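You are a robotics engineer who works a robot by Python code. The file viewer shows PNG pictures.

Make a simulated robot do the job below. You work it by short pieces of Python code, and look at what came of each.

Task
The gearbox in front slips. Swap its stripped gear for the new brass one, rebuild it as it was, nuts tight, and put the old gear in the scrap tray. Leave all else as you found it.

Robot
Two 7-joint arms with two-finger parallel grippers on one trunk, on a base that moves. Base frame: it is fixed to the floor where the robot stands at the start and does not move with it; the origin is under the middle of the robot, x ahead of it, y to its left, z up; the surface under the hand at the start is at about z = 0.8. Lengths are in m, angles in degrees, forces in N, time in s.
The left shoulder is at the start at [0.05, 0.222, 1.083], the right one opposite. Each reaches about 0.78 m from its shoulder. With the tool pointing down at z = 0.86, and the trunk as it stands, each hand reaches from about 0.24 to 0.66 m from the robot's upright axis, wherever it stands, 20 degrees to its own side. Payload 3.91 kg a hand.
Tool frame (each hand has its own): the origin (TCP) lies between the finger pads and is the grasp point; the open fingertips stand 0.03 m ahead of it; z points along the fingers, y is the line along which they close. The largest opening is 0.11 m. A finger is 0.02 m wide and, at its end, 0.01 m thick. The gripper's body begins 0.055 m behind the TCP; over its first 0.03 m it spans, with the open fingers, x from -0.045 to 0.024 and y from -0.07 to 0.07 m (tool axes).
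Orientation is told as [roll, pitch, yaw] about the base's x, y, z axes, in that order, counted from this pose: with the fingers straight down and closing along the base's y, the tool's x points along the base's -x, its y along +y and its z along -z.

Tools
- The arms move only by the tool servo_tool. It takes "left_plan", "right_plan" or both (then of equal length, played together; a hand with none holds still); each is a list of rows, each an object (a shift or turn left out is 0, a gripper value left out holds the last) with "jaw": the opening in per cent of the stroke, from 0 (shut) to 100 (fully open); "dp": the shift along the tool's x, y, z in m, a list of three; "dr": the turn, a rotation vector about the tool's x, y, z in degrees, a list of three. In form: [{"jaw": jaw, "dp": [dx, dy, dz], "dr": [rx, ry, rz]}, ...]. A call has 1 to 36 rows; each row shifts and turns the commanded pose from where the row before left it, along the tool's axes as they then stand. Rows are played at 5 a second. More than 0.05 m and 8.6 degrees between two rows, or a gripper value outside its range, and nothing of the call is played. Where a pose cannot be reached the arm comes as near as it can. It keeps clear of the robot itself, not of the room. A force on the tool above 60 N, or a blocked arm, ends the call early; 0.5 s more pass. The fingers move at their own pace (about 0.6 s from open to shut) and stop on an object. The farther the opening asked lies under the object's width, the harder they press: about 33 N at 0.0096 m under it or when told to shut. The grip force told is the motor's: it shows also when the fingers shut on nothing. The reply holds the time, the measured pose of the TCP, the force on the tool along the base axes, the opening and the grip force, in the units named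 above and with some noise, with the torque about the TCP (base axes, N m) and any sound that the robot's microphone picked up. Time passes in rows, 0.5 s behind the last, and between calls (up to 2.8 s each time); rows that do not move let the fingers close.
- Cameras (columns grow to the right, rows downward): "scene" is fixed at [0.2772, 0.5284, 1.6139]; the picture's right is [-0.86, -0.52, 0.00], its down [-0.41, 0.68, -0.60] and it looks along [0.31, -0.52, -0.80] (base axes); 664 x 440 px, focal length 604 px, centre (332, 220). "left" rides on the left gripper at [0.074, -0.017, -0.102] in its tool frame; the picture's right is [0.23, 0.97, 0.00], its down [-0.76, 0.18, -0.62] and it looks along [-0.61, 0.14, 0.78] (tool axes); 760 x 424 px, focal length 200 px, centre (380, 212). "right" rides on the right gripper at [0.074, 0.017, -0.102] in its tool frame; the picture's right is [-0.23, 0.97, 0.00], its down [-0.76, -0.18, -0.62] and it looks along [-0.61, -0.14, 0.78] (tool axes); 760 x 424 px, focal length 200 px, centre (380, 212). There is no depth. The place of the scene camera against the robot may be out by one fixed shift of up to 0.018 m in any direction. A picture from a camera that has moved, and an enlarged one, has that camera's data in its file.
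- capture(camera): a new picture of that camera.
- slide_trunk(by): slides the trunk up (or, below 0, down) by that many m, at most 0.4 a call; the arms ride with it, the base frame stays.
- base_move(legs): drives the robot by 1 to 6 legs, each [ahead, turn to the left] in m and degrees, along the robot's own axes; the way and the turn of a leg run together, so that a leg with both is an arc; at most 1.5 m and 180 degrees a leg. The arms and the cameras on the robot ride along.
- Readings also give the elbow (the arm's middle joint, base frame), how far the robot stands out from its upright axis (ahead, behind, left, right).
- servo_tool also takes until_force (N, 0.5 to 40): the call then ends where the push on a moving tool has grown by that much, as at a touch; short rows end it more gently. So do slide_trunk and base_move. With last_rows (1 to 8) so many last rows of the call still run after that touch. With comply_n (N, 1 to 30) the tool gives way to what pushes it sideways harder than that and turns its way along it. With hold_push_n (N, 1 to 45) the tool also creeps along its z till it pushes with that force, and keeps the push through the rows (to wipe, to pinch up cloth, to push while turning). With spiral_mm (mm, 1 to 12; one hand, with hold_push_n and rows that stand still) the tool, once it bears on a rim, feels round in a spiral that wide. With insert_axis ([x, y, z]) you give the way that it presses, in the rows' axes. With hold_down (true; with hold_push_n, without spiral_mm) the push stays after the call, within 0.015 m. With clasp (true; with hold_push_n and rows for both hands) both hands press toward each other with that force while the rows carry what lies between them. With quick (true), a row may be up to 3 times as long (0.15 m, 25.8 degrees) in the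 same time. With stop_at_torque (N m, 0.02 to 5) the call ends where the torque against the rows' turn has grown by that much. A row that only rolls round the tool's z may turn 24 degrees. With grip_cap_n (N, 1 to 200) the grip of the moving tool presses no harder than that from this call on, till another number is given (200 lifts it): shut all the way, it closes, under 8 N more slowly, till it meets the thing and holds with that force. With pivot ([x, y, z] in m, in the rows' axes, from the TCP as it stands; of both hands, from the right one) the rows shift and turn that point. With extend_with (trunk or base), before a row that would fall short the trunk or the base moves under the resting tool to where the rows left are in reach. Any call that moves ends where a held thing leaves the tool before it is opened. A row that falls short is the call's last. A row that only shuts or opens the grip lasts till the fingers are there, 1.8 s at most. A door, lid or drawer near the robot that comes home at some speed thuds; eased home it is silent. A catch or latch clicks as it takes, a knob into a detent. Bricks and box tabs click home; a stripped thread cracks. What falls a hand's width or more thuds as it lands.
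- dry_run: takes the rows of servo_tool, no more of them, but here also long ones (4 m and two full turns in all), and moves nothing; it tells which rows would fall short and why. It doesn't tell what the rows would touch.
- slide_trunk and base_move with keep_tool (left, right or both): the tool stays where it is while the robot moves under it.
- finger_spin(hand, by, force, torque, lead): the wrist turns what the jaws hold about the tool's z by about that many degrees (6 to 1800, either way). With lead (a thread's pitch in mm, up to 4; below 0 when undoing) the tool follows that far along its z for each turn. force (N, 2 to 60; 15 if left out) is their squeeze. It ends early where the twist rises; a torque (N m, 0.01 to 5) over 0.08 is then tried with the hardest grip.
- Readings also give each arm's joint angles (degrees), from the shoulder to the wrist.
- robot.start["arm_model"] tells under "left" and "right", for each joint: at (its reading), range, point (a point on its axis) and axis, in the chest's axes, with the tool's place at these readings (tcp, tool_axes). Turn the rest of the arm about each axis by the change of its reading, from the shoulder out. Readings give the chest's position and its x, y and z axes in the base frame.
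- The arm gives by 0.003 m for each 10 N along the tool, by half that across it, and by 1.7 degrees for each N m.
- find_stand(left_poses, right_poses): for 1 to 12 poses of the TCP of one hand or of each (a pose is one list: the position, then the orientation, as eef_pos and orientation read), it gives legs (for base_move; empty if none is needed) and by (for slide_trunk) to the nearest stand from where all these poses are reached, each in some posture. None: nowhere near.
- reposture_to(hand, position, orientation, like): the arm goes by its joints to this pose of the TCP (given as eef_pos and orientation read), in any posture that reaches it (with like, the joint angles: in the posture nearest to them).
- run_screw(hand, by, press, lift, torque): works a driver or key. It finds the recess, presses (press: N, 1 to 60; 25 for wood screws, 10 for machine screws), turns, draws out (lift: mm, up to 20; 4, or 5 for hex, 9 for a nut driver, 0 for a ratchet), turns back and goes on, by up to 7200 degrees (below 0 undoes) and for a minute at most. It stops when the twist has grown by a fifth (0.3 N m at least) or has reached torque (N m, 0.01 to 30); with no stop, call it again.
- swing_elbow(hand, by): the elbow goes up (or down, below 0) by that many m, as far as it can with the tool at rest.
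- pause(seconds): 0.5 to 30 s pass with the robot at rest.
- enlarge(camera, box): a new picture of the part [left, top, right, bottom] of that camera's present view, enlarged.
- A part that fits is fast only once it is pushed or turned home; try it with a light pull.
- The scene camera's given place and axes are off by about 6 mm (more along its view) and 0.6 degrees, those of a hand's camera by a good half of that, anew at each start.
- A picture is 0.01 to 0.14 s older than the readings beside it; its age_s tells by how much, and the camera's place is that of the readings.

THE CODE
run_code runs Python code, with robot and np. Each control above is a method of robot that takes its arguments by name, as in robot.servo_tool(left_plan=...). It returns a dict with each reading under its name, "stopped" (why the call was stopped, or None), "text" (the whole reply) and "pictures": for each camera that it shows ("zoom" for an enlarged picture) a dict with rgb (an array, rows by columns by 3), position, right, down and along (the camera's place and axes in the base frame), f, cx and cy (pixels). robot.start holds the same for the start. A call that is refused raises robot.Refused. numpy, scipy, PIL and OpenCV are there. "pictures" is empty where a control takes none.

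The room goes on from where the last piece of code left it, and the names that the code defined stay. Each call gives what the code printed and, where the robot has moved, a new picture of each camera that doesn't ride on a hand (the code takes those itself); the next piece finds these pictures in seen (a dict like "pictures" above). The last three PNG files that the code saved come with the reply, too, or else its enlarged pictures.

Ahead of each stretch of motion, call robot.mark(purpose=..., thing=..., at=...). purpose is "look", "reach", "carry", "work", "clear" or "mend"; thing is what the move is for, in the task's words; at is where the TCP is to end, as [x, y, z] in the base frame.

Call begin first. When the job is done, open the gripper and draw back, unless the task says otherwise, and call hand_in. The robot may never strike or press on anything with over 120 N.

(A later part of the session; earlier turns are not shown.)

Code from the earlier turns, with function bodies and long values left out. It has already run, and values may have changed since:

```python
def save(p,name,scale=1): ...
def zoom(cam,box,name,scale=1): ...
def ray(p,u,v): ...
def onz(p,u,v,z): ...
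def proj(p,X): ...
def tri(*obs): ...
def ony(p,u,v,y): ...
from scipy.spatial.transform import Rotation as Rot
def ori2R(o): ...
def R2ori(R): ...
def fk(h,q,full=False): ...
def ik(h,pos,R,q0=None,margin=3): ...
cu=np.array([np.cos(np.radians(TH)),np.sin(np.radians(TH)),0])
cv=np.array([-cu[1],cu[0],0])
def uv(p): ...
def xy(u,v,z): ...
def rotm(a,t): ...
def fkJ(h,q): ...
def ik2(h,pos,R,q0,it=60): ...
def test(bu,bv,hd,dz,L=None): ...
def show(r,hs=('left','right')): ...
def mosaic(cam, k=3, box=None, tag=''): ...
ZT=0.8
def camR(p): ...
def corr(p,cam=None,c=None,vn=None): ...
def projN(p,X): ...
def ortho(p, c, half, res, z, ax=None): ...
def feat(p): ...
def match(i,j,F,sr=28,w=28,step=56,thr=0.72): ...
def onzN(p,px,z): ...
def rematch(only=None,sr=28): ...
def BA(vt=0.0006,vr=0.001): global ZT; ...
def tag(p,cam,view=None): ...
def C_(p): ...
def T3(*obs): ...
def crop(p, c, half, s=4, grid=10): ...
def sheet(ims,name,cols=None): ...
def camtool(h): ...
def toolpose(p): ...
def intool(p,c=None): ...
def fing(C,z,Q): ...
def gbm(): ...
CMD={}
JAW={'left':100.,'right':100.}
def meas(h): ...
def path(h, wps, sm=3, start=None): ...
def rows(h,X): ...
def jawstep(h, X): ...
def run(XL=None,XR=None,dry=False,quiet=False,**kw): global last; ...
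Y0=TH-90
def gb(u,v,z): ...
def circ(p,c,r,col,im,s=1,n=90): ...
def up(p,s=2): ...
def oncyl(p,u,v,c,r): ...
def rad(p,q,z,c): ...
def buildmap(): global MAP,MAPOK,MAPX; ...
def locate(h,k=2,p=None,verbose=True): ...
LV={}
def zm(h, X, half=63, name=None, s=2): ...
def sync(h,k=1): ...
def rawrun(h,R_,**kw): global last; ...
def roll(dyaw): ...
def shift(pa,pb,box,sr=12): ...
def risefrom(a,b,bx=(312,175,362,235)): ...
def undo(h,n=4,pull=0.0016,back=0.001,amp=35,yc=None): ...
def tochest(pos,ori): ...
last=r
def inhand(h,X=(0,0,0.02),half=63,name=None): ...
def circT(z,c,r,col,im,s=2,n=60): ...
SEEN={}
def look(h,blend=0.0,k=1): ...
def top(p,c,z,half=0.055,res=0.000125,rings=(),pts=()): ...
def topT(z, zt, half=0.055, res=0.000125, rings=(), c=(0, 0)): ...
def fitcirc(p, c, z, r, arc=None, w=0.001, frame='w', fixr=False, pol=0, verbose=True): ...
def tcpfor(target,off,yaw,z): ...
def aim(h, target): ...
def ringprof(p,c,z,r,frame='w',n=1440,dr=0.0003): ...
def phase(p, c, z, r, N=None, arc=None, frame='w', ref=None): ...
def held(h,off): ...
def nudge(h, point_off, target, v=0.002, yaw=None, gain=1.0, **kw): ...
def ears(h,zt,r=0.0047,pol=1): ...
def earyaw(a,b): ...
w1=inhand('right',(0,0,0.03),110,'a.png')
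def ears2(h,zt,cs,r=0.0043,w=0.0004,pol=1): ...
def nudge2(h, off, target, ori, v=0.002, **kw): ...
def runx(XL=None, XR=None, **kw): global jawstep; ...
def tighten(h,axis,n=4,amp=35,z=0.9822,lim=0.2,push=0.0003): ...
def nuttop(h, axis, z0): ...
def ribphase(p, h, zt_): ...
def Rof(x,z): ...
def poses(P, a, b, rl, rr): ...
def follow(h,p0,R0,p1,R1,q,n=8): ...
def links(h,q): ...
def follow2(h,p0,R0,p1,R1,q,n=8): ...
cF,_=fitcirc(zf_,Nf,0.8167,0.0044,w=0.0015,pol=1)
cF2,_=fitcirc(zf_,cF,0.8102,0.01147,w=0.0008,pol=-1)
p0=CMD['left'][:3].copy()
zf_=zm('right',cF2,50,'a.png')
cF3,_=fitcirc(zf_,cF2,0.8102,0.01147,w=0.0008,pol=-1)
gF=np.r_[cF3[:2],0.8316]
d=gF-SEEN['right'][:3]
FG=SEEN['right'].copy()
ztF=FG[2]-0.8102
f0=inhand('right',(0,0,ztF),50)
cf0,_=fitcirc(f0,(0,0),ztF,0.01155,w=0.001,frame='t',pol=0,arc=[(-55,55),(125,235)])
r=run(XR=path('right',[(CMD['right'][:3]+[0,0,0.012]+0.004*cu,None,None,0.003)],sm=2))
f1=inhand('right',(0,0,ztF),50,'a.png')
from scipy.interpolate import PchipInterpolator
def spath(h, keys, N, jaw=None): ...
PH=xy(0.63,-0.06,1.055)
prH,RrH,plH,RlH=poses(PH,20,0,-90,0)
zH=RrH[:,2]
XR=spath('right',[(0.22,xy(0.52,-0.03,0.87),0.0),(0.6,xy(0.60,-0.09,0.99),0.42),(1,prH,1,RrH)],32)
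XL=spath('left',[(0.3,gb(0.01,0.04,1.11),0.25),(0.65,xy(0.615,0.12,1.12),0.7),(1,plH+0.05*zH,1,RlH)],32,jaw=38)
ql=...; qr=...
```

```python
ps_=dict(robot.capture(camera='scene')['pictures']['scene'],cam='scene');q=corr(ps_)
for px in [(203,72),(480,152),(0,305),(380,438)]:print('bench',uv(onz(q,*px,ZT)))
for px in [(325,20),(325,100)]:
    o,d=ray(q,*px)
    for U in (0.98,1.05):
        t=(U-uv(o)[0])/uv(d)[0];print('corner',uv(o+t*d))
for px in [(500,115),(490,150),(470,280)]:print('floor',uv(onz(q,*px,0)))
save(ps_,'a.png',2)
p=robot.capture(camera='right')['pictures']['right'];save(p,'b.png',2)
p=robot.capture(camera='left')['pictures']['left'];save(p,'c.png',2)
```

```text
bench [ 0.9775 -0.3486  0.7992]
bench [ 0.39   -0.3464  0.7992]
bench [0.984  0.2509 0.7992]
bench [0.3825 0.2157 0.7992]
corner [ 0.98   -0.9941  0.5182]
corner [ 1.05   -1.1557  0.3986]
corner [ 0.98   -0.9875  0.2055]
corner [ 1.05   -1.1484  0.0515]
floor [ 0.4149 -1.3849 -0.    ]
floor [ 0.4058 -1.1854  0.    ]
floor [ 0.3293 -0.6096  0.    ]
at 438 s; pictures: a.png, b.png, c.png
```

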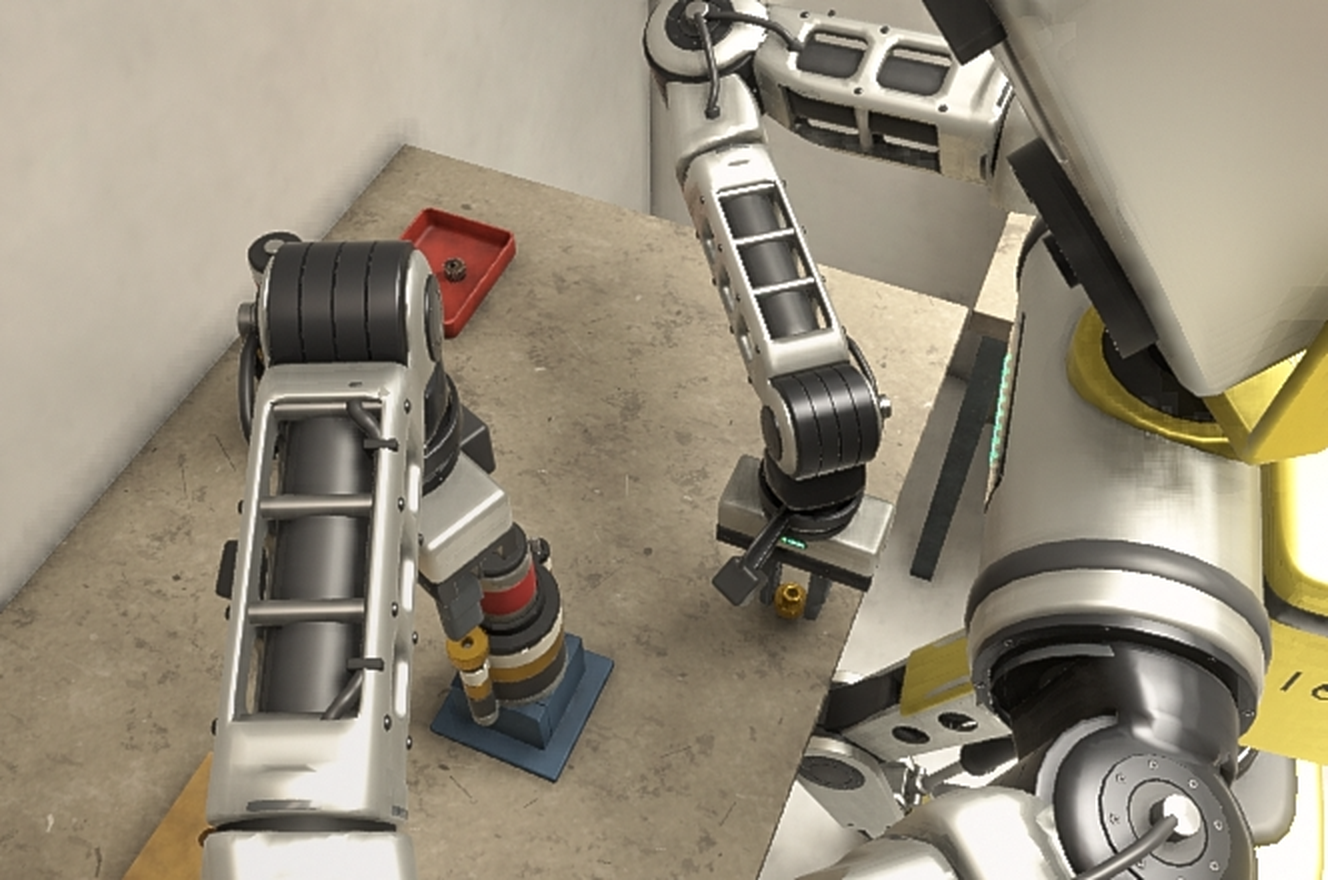

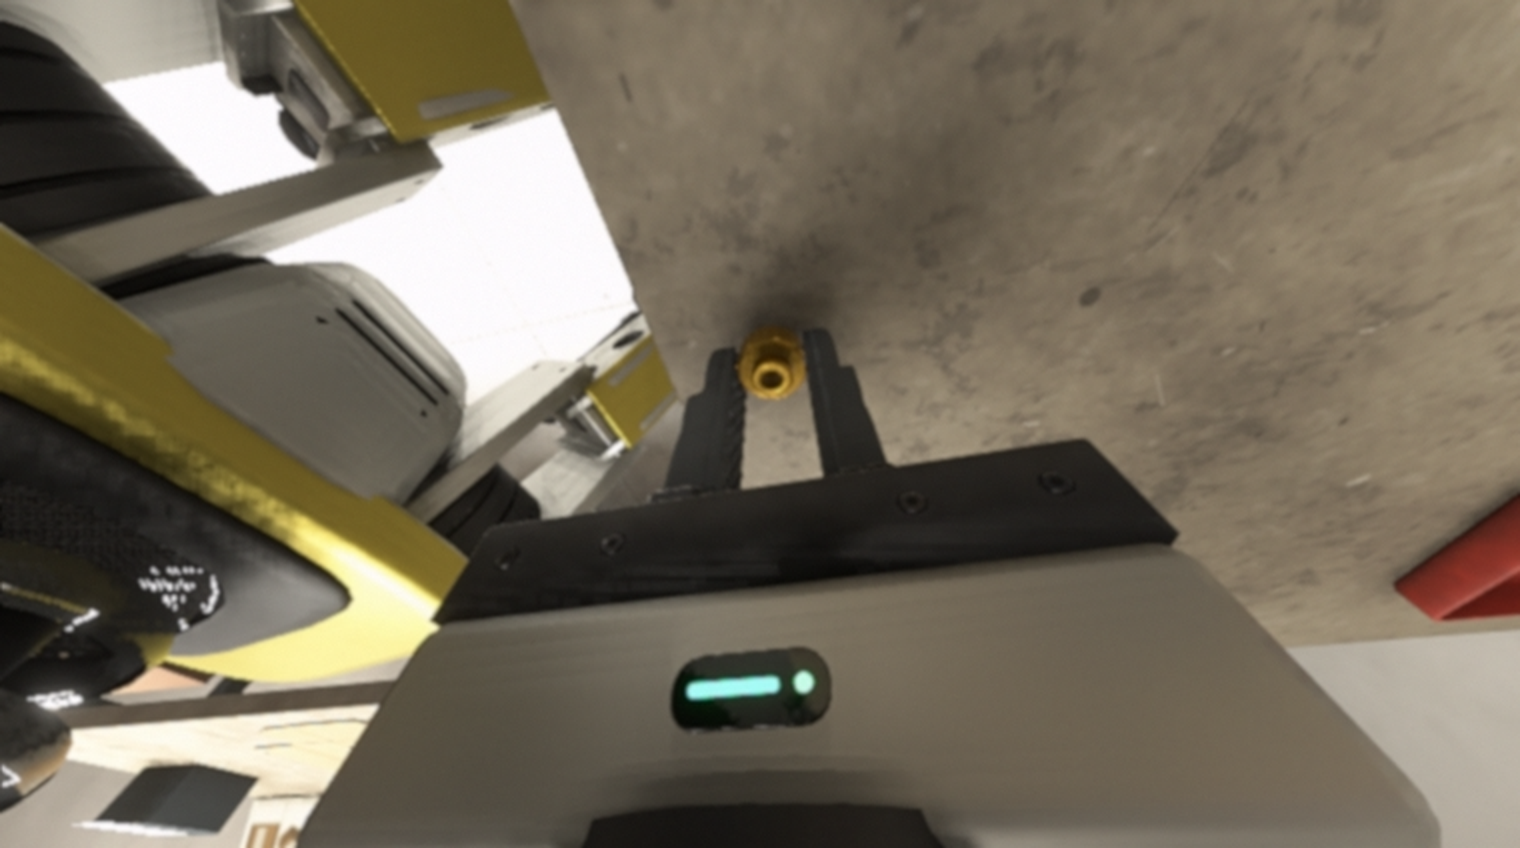

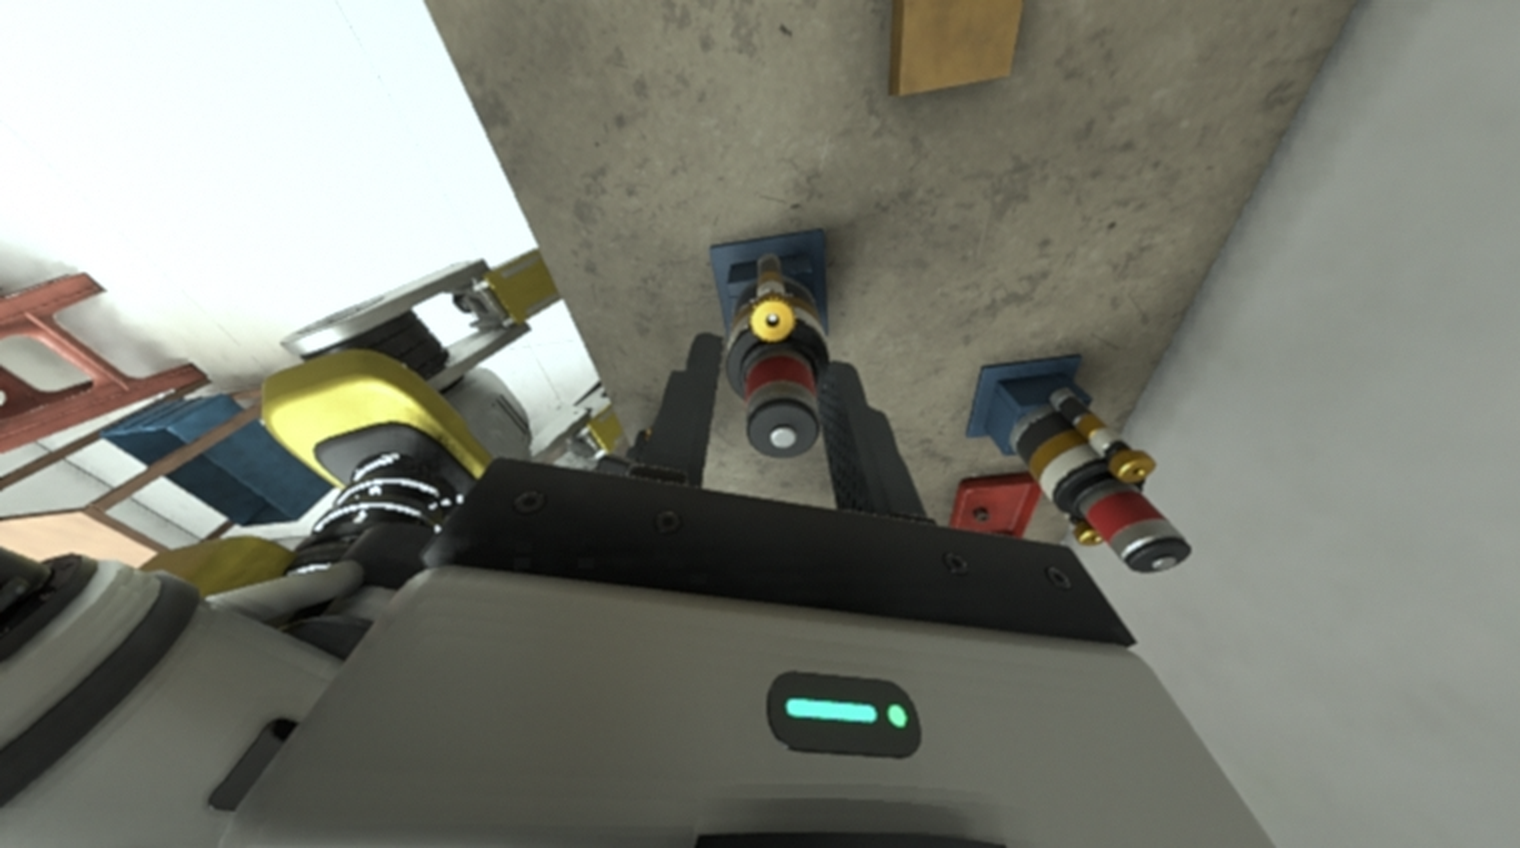

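```python
robot.mark(purpose='mend',thing='fallen nut, turned over from hand to hand',at=[float(x) for x in prH])
r=run(XL=XL,XR=XR)
f2=inhand('right',(0,0,ztF),50);print(shift(f1,f2,(330,200,430,280)))
l1=inhand('left',(0,0,0.05),90,'a.png')
r1=inhand('right',(0,0,0.05),110,'b.png')
```

```text
left uvz [0.5933 0.2015 1.1106] ori [  17.35   -8.22 -121.09] err mm [-36.7 198.5  32.7] F [0.9, -0.6, 0.5] T [-0.01, -0.03, -0.01] gap 0.0423 0.0 q [100.9, 45.6, -69.4, 111.5, 108.5, -93.8, -63.4]
right uvz [ 0.5428 -0.0491  0.8928] ori [  0.22   4.65 -82.23] err mm [ -87.2   41.9 -151. ] F [-0.2, -1.2, 0.9] T [0.01, 0.02, 0.03] gap 0.0107 0.1 q [96.7, 44.6, -106.9, 132.0, -95.0, 73.3, 4.3]
32 rows stopped in row 14 (right hand): the held thing left the tool; the commanded pose is now the measured one ['time_s: 441.4', "left joints allow a turn about the tool's z of: [110.0, -240.0]", "right joints allow a turn about the tool's z of: [170.0, -170.0]", 'stopped in row 14 (right hand): the held thing left the tool; the commanded pose is now the measured one']
(-12, 12, -0.06646901369094849)
at 441 s; pictures: scene, a.png, b.png
```

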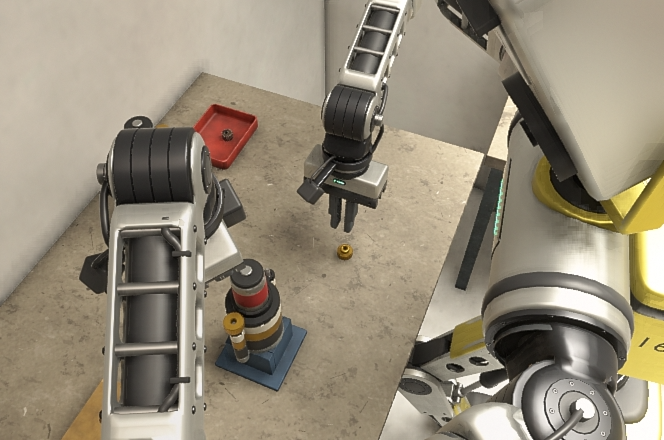

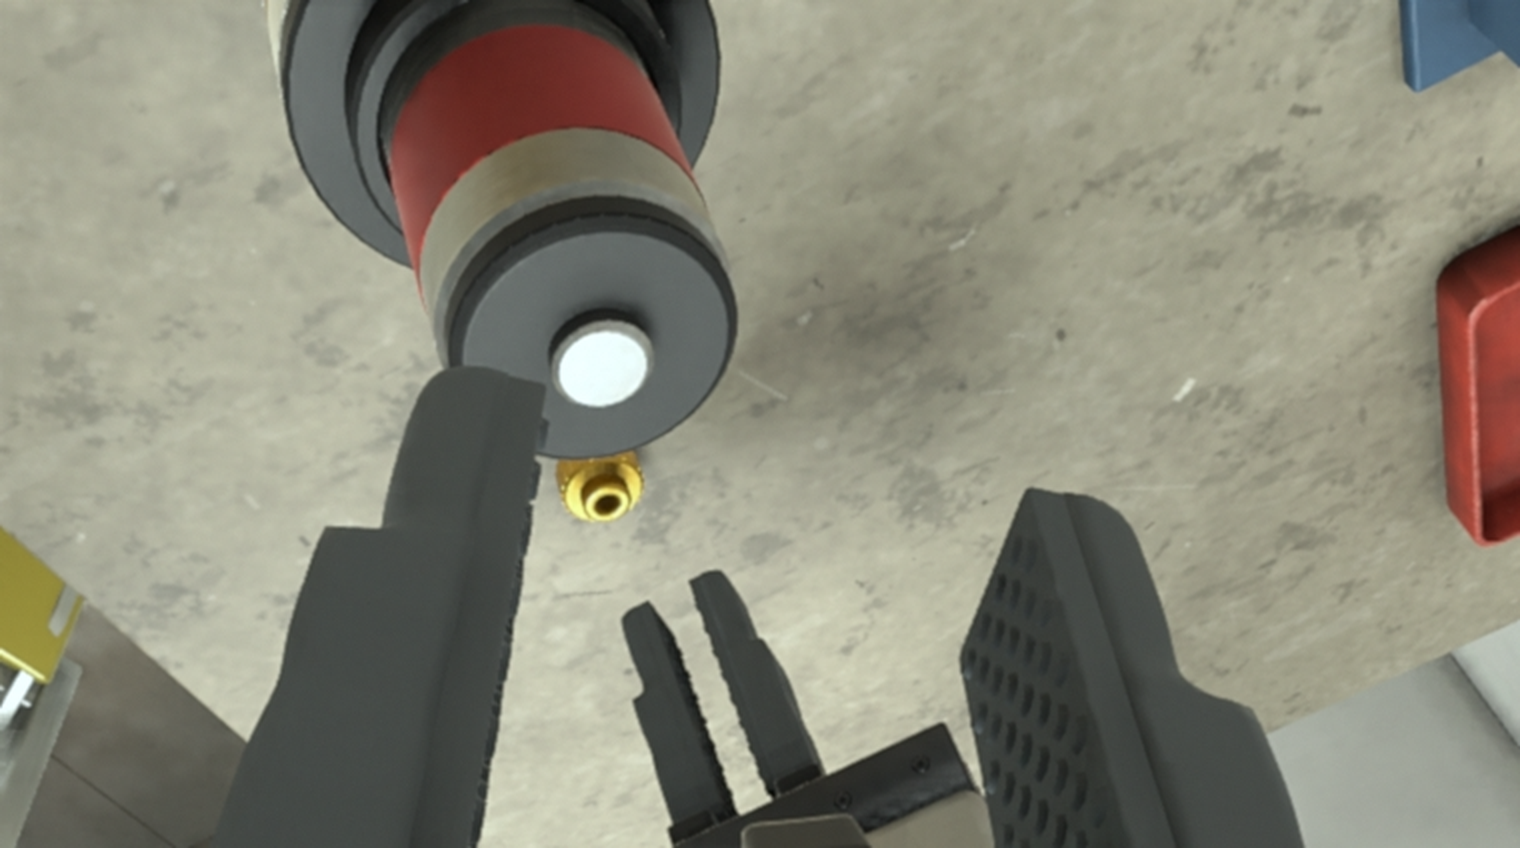

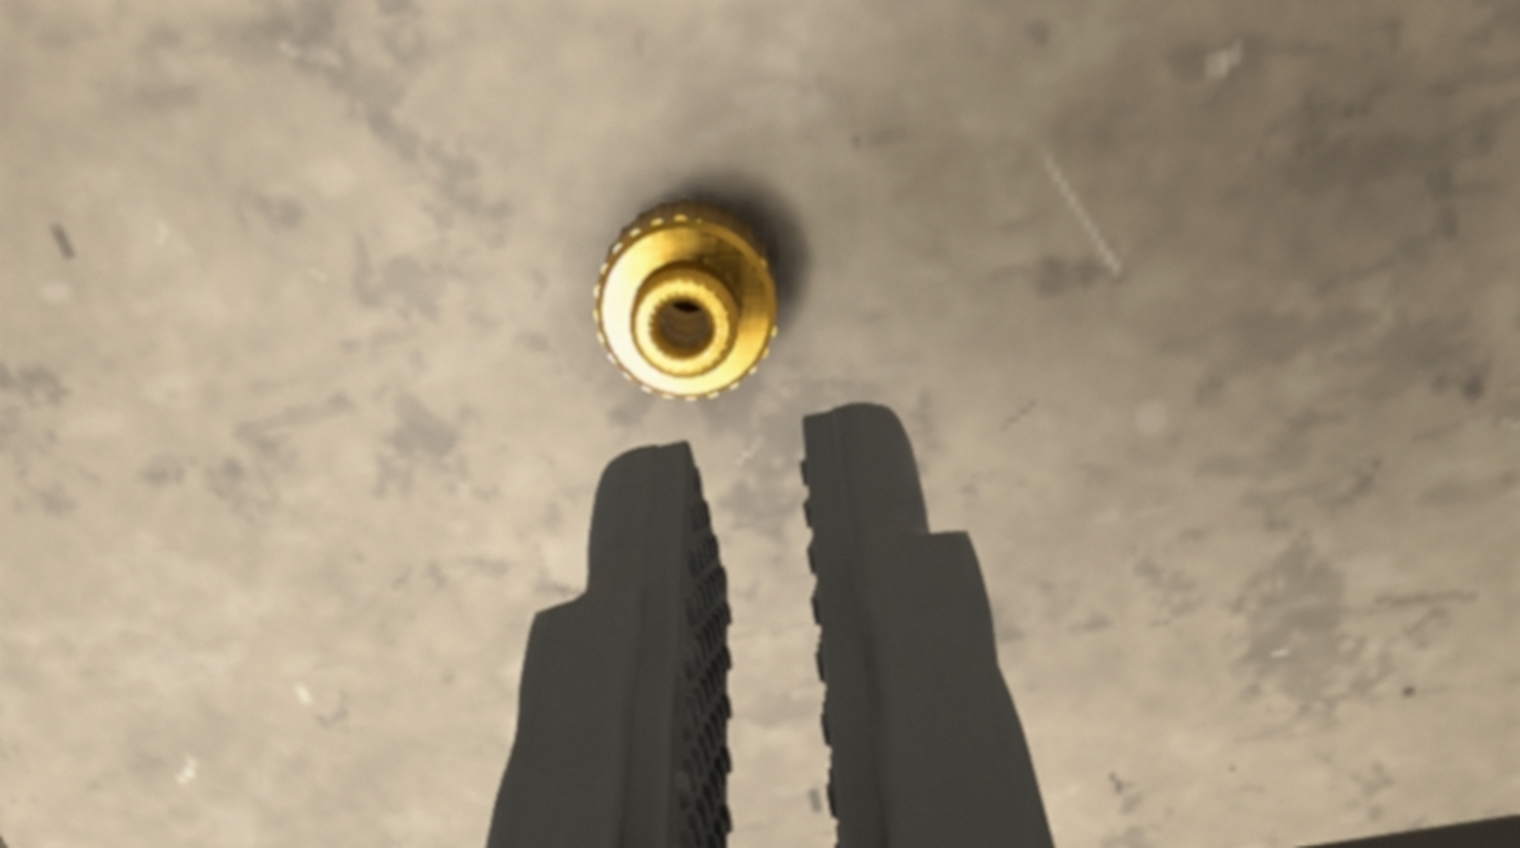

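```python
JAW['left']=38.;JAW['right']=10.
look('right',1.0)
P=onz(corr(dict(r1,vn=LV['right']['vn'])),686/2,308/2,0.8102);print(uv(P))
zf_=zm('right',P,40,'a.png')
cF,_=fitcirc(zf_,P,0.8102,0.0115,w=0.0015,pol=-1);cF,_=fitcirc(zf_,cF,0.8102,0.0115,w=0.0005,pol=-1);print(uv(cF))
top(zf_,cF,0.8102,0.02,0.00005,rings=(0.0115,)).save('e.png')
print(CMD['left'],last['left_eef_pos'],last['left_orientation'])
```

```text
right seen uvz [ 0.544  -0.0482  0.8921] ori [  0.12   4.64 -82.23] tip(gb) mm [ -39.2 -207.8  867.1] n 153 sd [0.07 0.11 0.05] -CMD mm [ 1.2  0.9 -0.7]
[ 0.535  -0.0378  0.8102]
circle [ -48.47 -200.27  810.2 ] r 11.55 inl 0.82
circle [ -48.47 -200.26  810.2 ] r 11.55 inl 0.83
[ 0.5348 -0.0386  0.8102]
[   0.5605    0.2801    1.1106   17.3544   -8.2213 -121.0879] [0.5618, 0.2802, 1.1095] [17.5, -8.2, -121.0]
at 441 s; pictures: a.png, e.png
```

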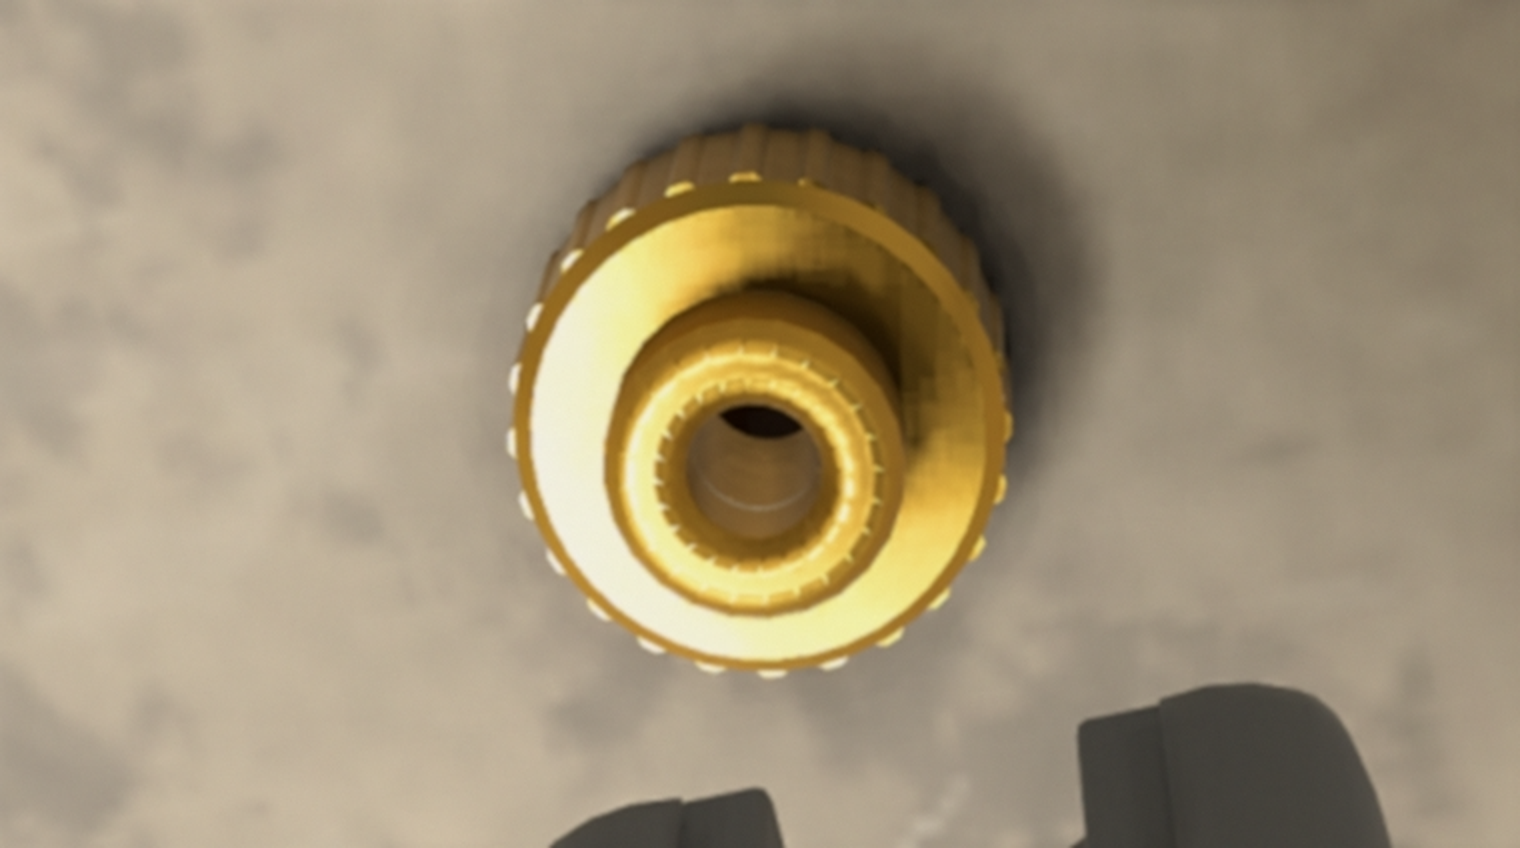

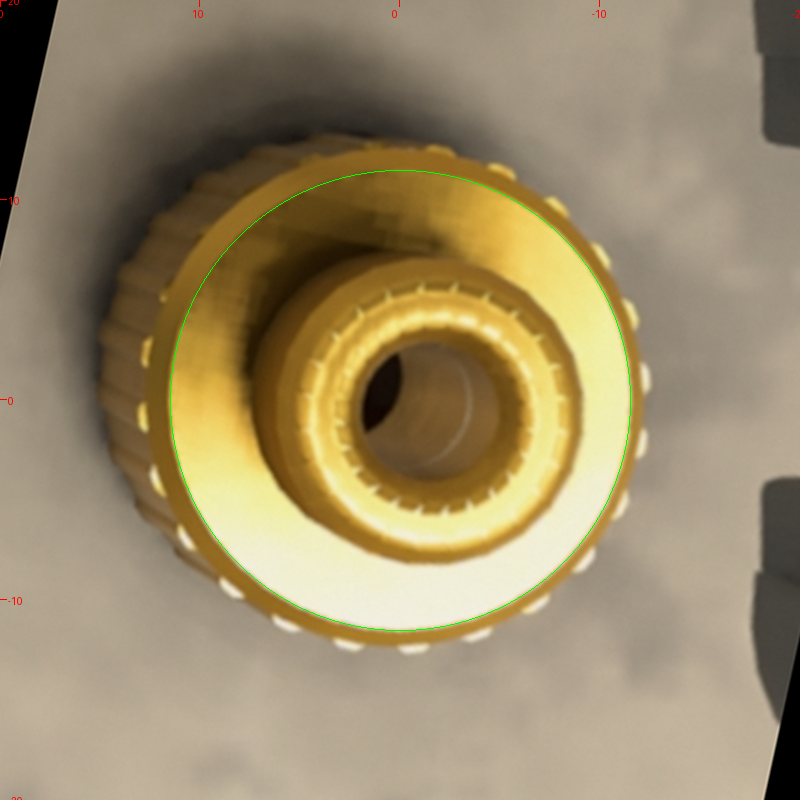

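```python
gF=np.r_[cF[:2],0.8322]
robot.mark(purpose='mend',thing='fallen nut',at=[float(x) for x in gF])
XR=path('right',[(gF+[0,0,0.025],[0,0,Y0],38,0.01),(gF+[0,0,0.0025],[0,0,Y0],38,0.006)],sm=2)
r=run(XR=XR);assert not r['stopped']
look('right',0)
zf_=zm('right',cF,50,'a.png')
cF3,_=fitcirc(zf_,cF,0.8102,0.01155,w=0.0006,pol=-1);print(uv(cF3))
```

```text
right uvz [ 0.5339 -0.0408  0.8337] ori [ -0.23  -0.22 -82.25] err mm [-0.9 -2.3 -1. ] F [-0.3, 0.1, -1.0] T [0.02, -0.01, -0.04] gap 0.0418 0.0 q [89.5, 36.9, -112.1, 127.7, -104.2, 73.0, 10.0]
9 rows None ['time_s: 443.6', "right joints allow a turn about the tool's z of: [170.0, -180.0]"]
right seen uvz [ 0.5354 -0.0398  0.8336] ori [ -0.11  -0.23 -82.26] tip(gb) mm [ -47.9 -201.6  808.6] n 90 sd [0.08 0.08 0.04] -CMD mm [ 0.6 -1.2 -1.1]
circle [ -48.41 -200.53  810.2 ] r 11.57 inl 0.8
[ 0.5348 -0.0388  0.8102]
at 444 s; pictures: scene, a.png
```

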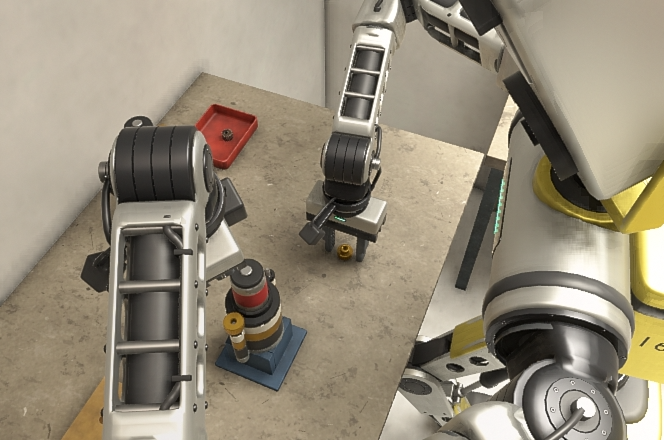

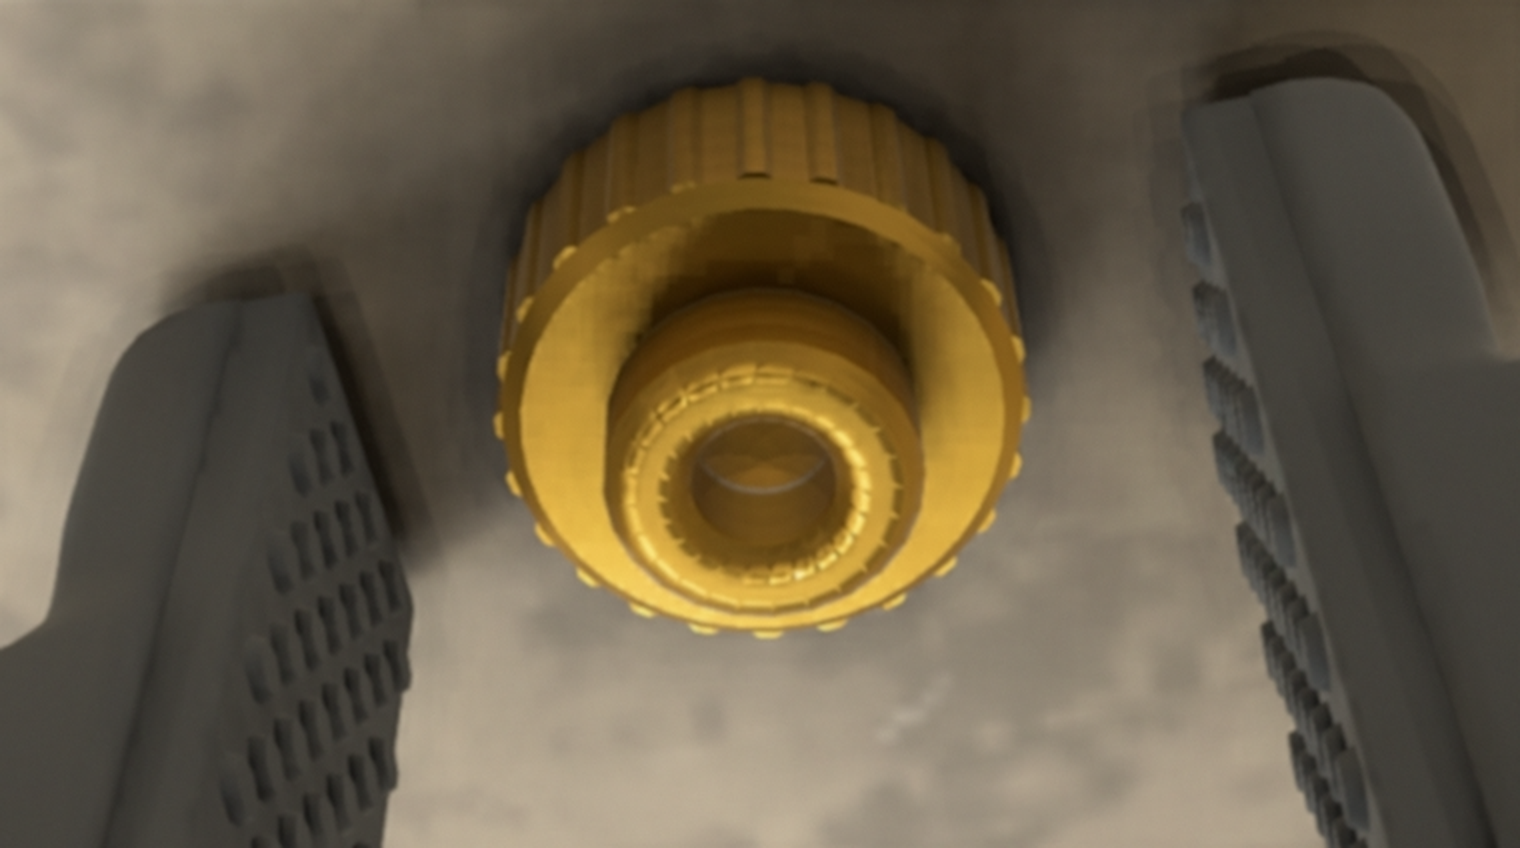

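```python
def onx(p,px,x=0.010):
    o,d=ray(intool(p),px[0]/2,px[1]/2);return np.round((o+d*(x-o[0])/d[0])*1e3,2)
print('shut on nut',onx(f1,(468,224)),onx(f1,(975,118)))
print('open 42',onx(zf_,(308,294)),onx(zf_,(1183,108)))
print('shut 11',onx(r1,(688,441)),onx(r1,(804,417)))
print('ring',onx(w1,(1070,280)))
```

```text
shut on nut [ 10.   -12.15  28.9 ] [10.   12.53 29.04]
open 42 [ 10.   -21.04  28.89] [10.   21.58 29.44]
shut 11 [10.   -5.99 28.99] [10.    6.43 29.  ]
ring [10.   34.03 28.73]
at 444 s; pictures: none, as the robot has not moved
```

```python
gF=np.r_[cF3[:2],0.8312]
d=gF-SEEN['right'][:3]
r=run(XR=path('right',[(CMD['right'][:3]+d,None,None,0.0014)],sm=1),until_force=4)
look('right',1.0 if r['stopped'] else 0)
r=rawrun('right',[{'jaw':15},{}]);assert not r['stopped']
look('right',0);FG=SEEN['right'].copy();ztF=FG[2]-0.8102
f0=inhand('right',(0,0,ztF),50)
r=run(XR=path('right',[(CMD['right'][:3]+[0,0,0.012],None,None,0.003)],sm=2));assert not r['stopped']
look('right',0)
f1=inhand('right',(0,0,ztF),50,'a.png');cf1,_=fitcirc(f1,(0.0002,-0.0002),ztF,0.01155,w=0.0006,frame='t',pol=0,arc=[(-55,55),(125,235)])
print(ztF,shift(f0,f1,(330,200,430,280)))
```

```text
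right uvz [ 0.5339 -0.0403  0.8326] ori [ -0.2   -0.24 -82.19] err mm [-0.3 -2.6  0.2] F [0.5, 0.5, 0.1] T [-0.01, 0.0, -0.03] gap 0.0418 0.0 q [90.0, 36.2, -113.1, 127.4, -104.4, 72.2, 10.6]
2 rows None ['time_s: 444.5', "right joints allow a turn about the tool's z of: [170.0, -180.0]"]
right seen uvz [ 0.5348 -0.0384  0.8324] ori [ -0.09  -0.24 -82.31] tip(gb) mm [ -48.5 -200.2  807.4] n 92 sd [0.08 0.07 0.05] -CMD mm [ 0.5 -0.8  0.1]
right 2 rows None F [-0.1, -0.4, 0.1] mean [0.05, -0.04, 0.08] T [0.0, 0.0, -0.01] gap 0.023 21.1 ori [-0.1, -0.4, -82.4] ['time_s: 445.2']
right seen uvz [ 0.5348 -0.0384  0.8325] ori [ -0.09  -0.24 -82.31] tip(gb) mm [ -48.4 -200.2  807.5] n 96 sd [0.08 0.07 0.04] -CMD mm [ 0.6 -0.7  0.2]
right uvz [ 0.5335 -0.0398  0.8437] ori [ -0.11  -0.17 -82.2 ] err mm [-0.7 -2.1 -0.6] F [-0.5, 0.1, -1.0] T [-0.03, 0.01, -0.01] gap 0.023 20.9 q [91.4, 36.7, -111.9, 128.6, -102.5, 73.3, 10.5]
5 rows None ['time_s: 446.5', "right joints allow a turn about the tool's z of: [160.0, -180.0]"]
right seen uvz [ 0.5338 -0.0386  0.8447] ori [ -0.09  -0.22 -82.27] tip(gb) mm [ -49.5 -200.4  819.7] n 106 sd [0.07 0.07 0.05] -CMD mm [-0.5 -0.9  0.4]
circle [-0.08 -0.12 22.32] r 11.19 inl 0.53
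0.022315834321581907 [-0.09  0.14  0.99]
at 447 s; pictures: scene, a.png
```

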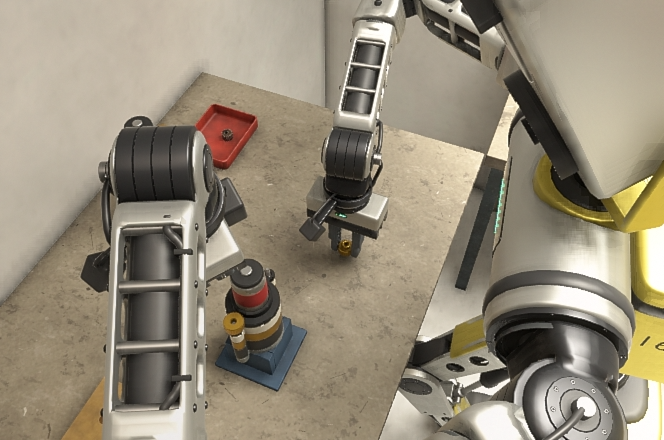

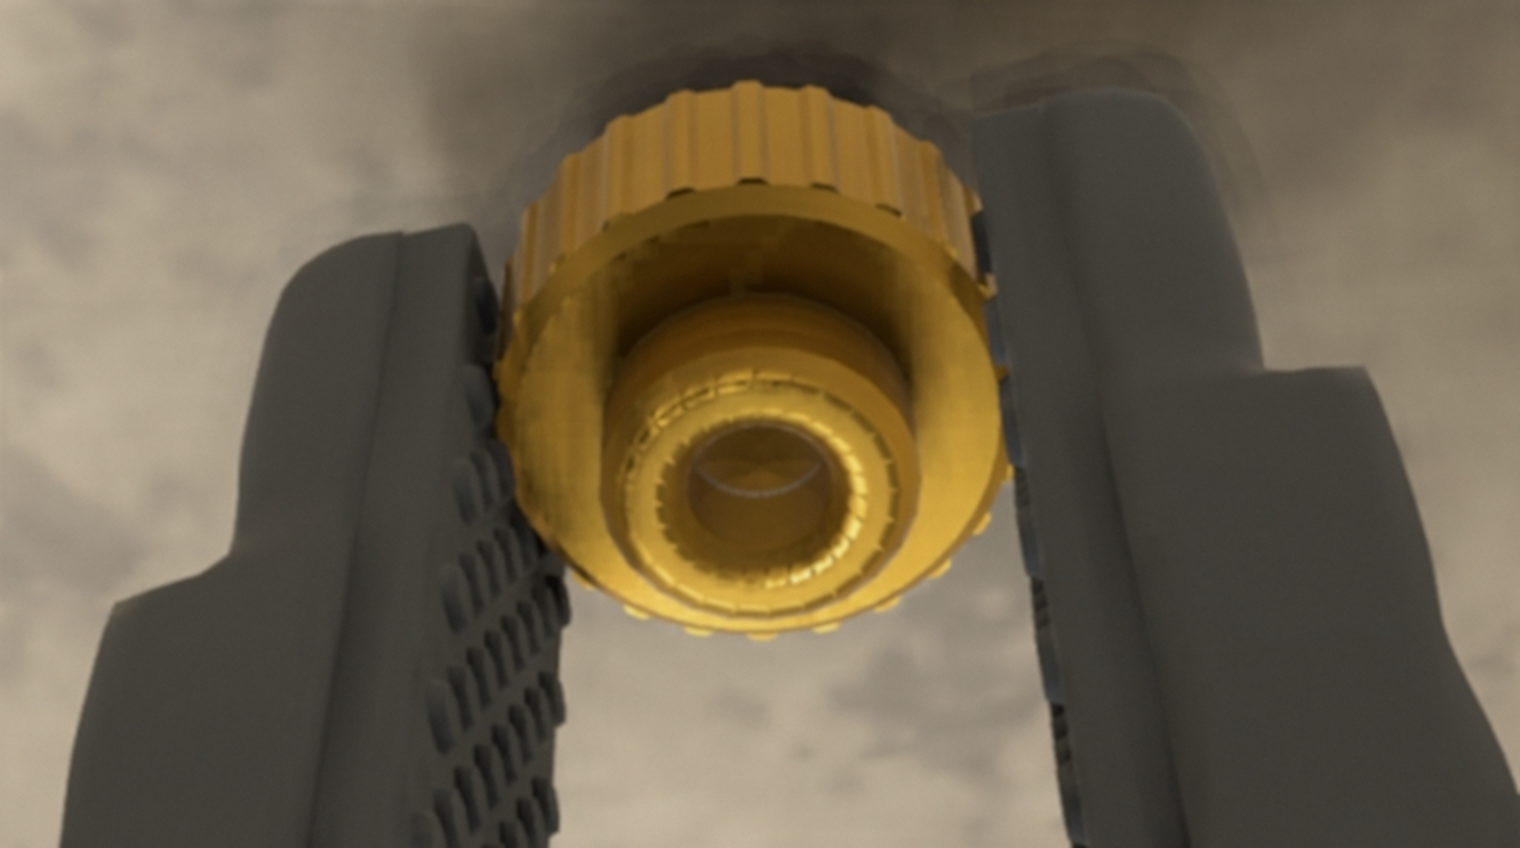

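```python
XR=spath('right',[(0.2,xy(0.55,-0.055,0.905),0.05),(0.6,xy(0.605,-0.09,1.005),0.55),(1,prH,1,RrH)],28)
XL=spath('left',[(0.25,gb(0.012,0.025,1.115),0.15),(0.6,xy(0.615,0.12,1.12),0.6),(1,plH+0.05*zH,1,RlH)],28)
run(XL=XL,XR=XR,dry=True)
robot.mark(purpose='mend',thing='fallen nut, turned over from hand to hand',at=[float(x) for x in prH])
r=run(XL=XL,XR=XR)
f2=inhand('right',(0,0,ztF),50);print(shift(f1,f2,(330,200,430,280)))
l1=inhand('left',(0,0,0.05),90,'a.png')
r1=inhand('right',(0,0,0.05),110,'b.png')
```

```text
right max step 0.0184 9.59
left max step 0.0138 5.77
28 rows: every row is in reach
Traceback (most recent call last):
  File "code139", line 5, in <module>
    r=run(XL=XL,XR=XR)
  File "code17", line 56, in run
    r=robot.servo_tool(**a,**kw);last=r
Refused: row 13 steps farther than a row can; nothing moved
at 447 s; pictures: scene
```

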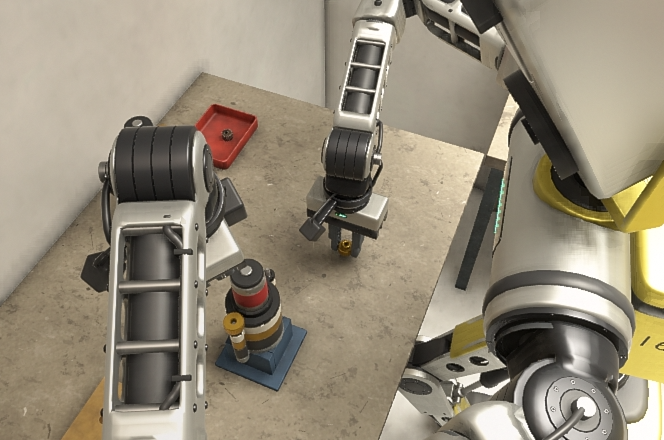

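```python
XR=spath('right',[(0.2,xy(0.55,-0.055,0.905),0.08),(0.6,xy(0.605,-0.09,1.005),0.55),(1,prH,1,RrH)],31)
XL=spath('left',[(0.25,gb(0.012,0.025,1.115),0.15),(0.6,xy(0.615,0.12,1.12),0.6),(1,plH+0.05*zH,1,RlH)],31)
r=run(XL=XL,XR=XR)
f2=inhand('right',(0,0,ztF),50);print(shift(f1,f2,(330,200,430,280)))
l1=inhand('left',(0,0,0.05),90,'a.png')
r1=inhand('right',(0,0,0.05),110,'b.png')
```

```text
right max step 0.0166 7.74
left max step 0.0125 5.2
left uvz [0.6309 0.0014 1.0765] ori [  70.1     0.06 -171.75] err mm [ 0.9 -1.6 -1.5] F [0.6, -0.2, -0.4] T [-0.02, 0.02, -0.03] gap 0.0423 0.1 q [68.4, 26.0, -59.6, 103.3, 108.8, -51.2, -123.3]
right uvz [ 0.6297 -0.0925  1.0439] ori [179.92  70.18  97.53] err mm [-0.3 -1.5  0.2] F [1.2, 0.0, -0.9] T [0.01, -0.01, 0.0] gap 0.023 21.0 q [60.9, 73.6, -84.5, 108.8, 22.7, 58.8, -127.6]
31 rows None ['time_s: 453.2', "left joints allow a turn about the tool's z of: [50.0, -330.0]", "right joints allow a turn about the tool's z of: [310.0, -50.0]"]
[ 4.59 -5.18  0.54]
at 453 s; pictures: scene, a.png, b.png
```

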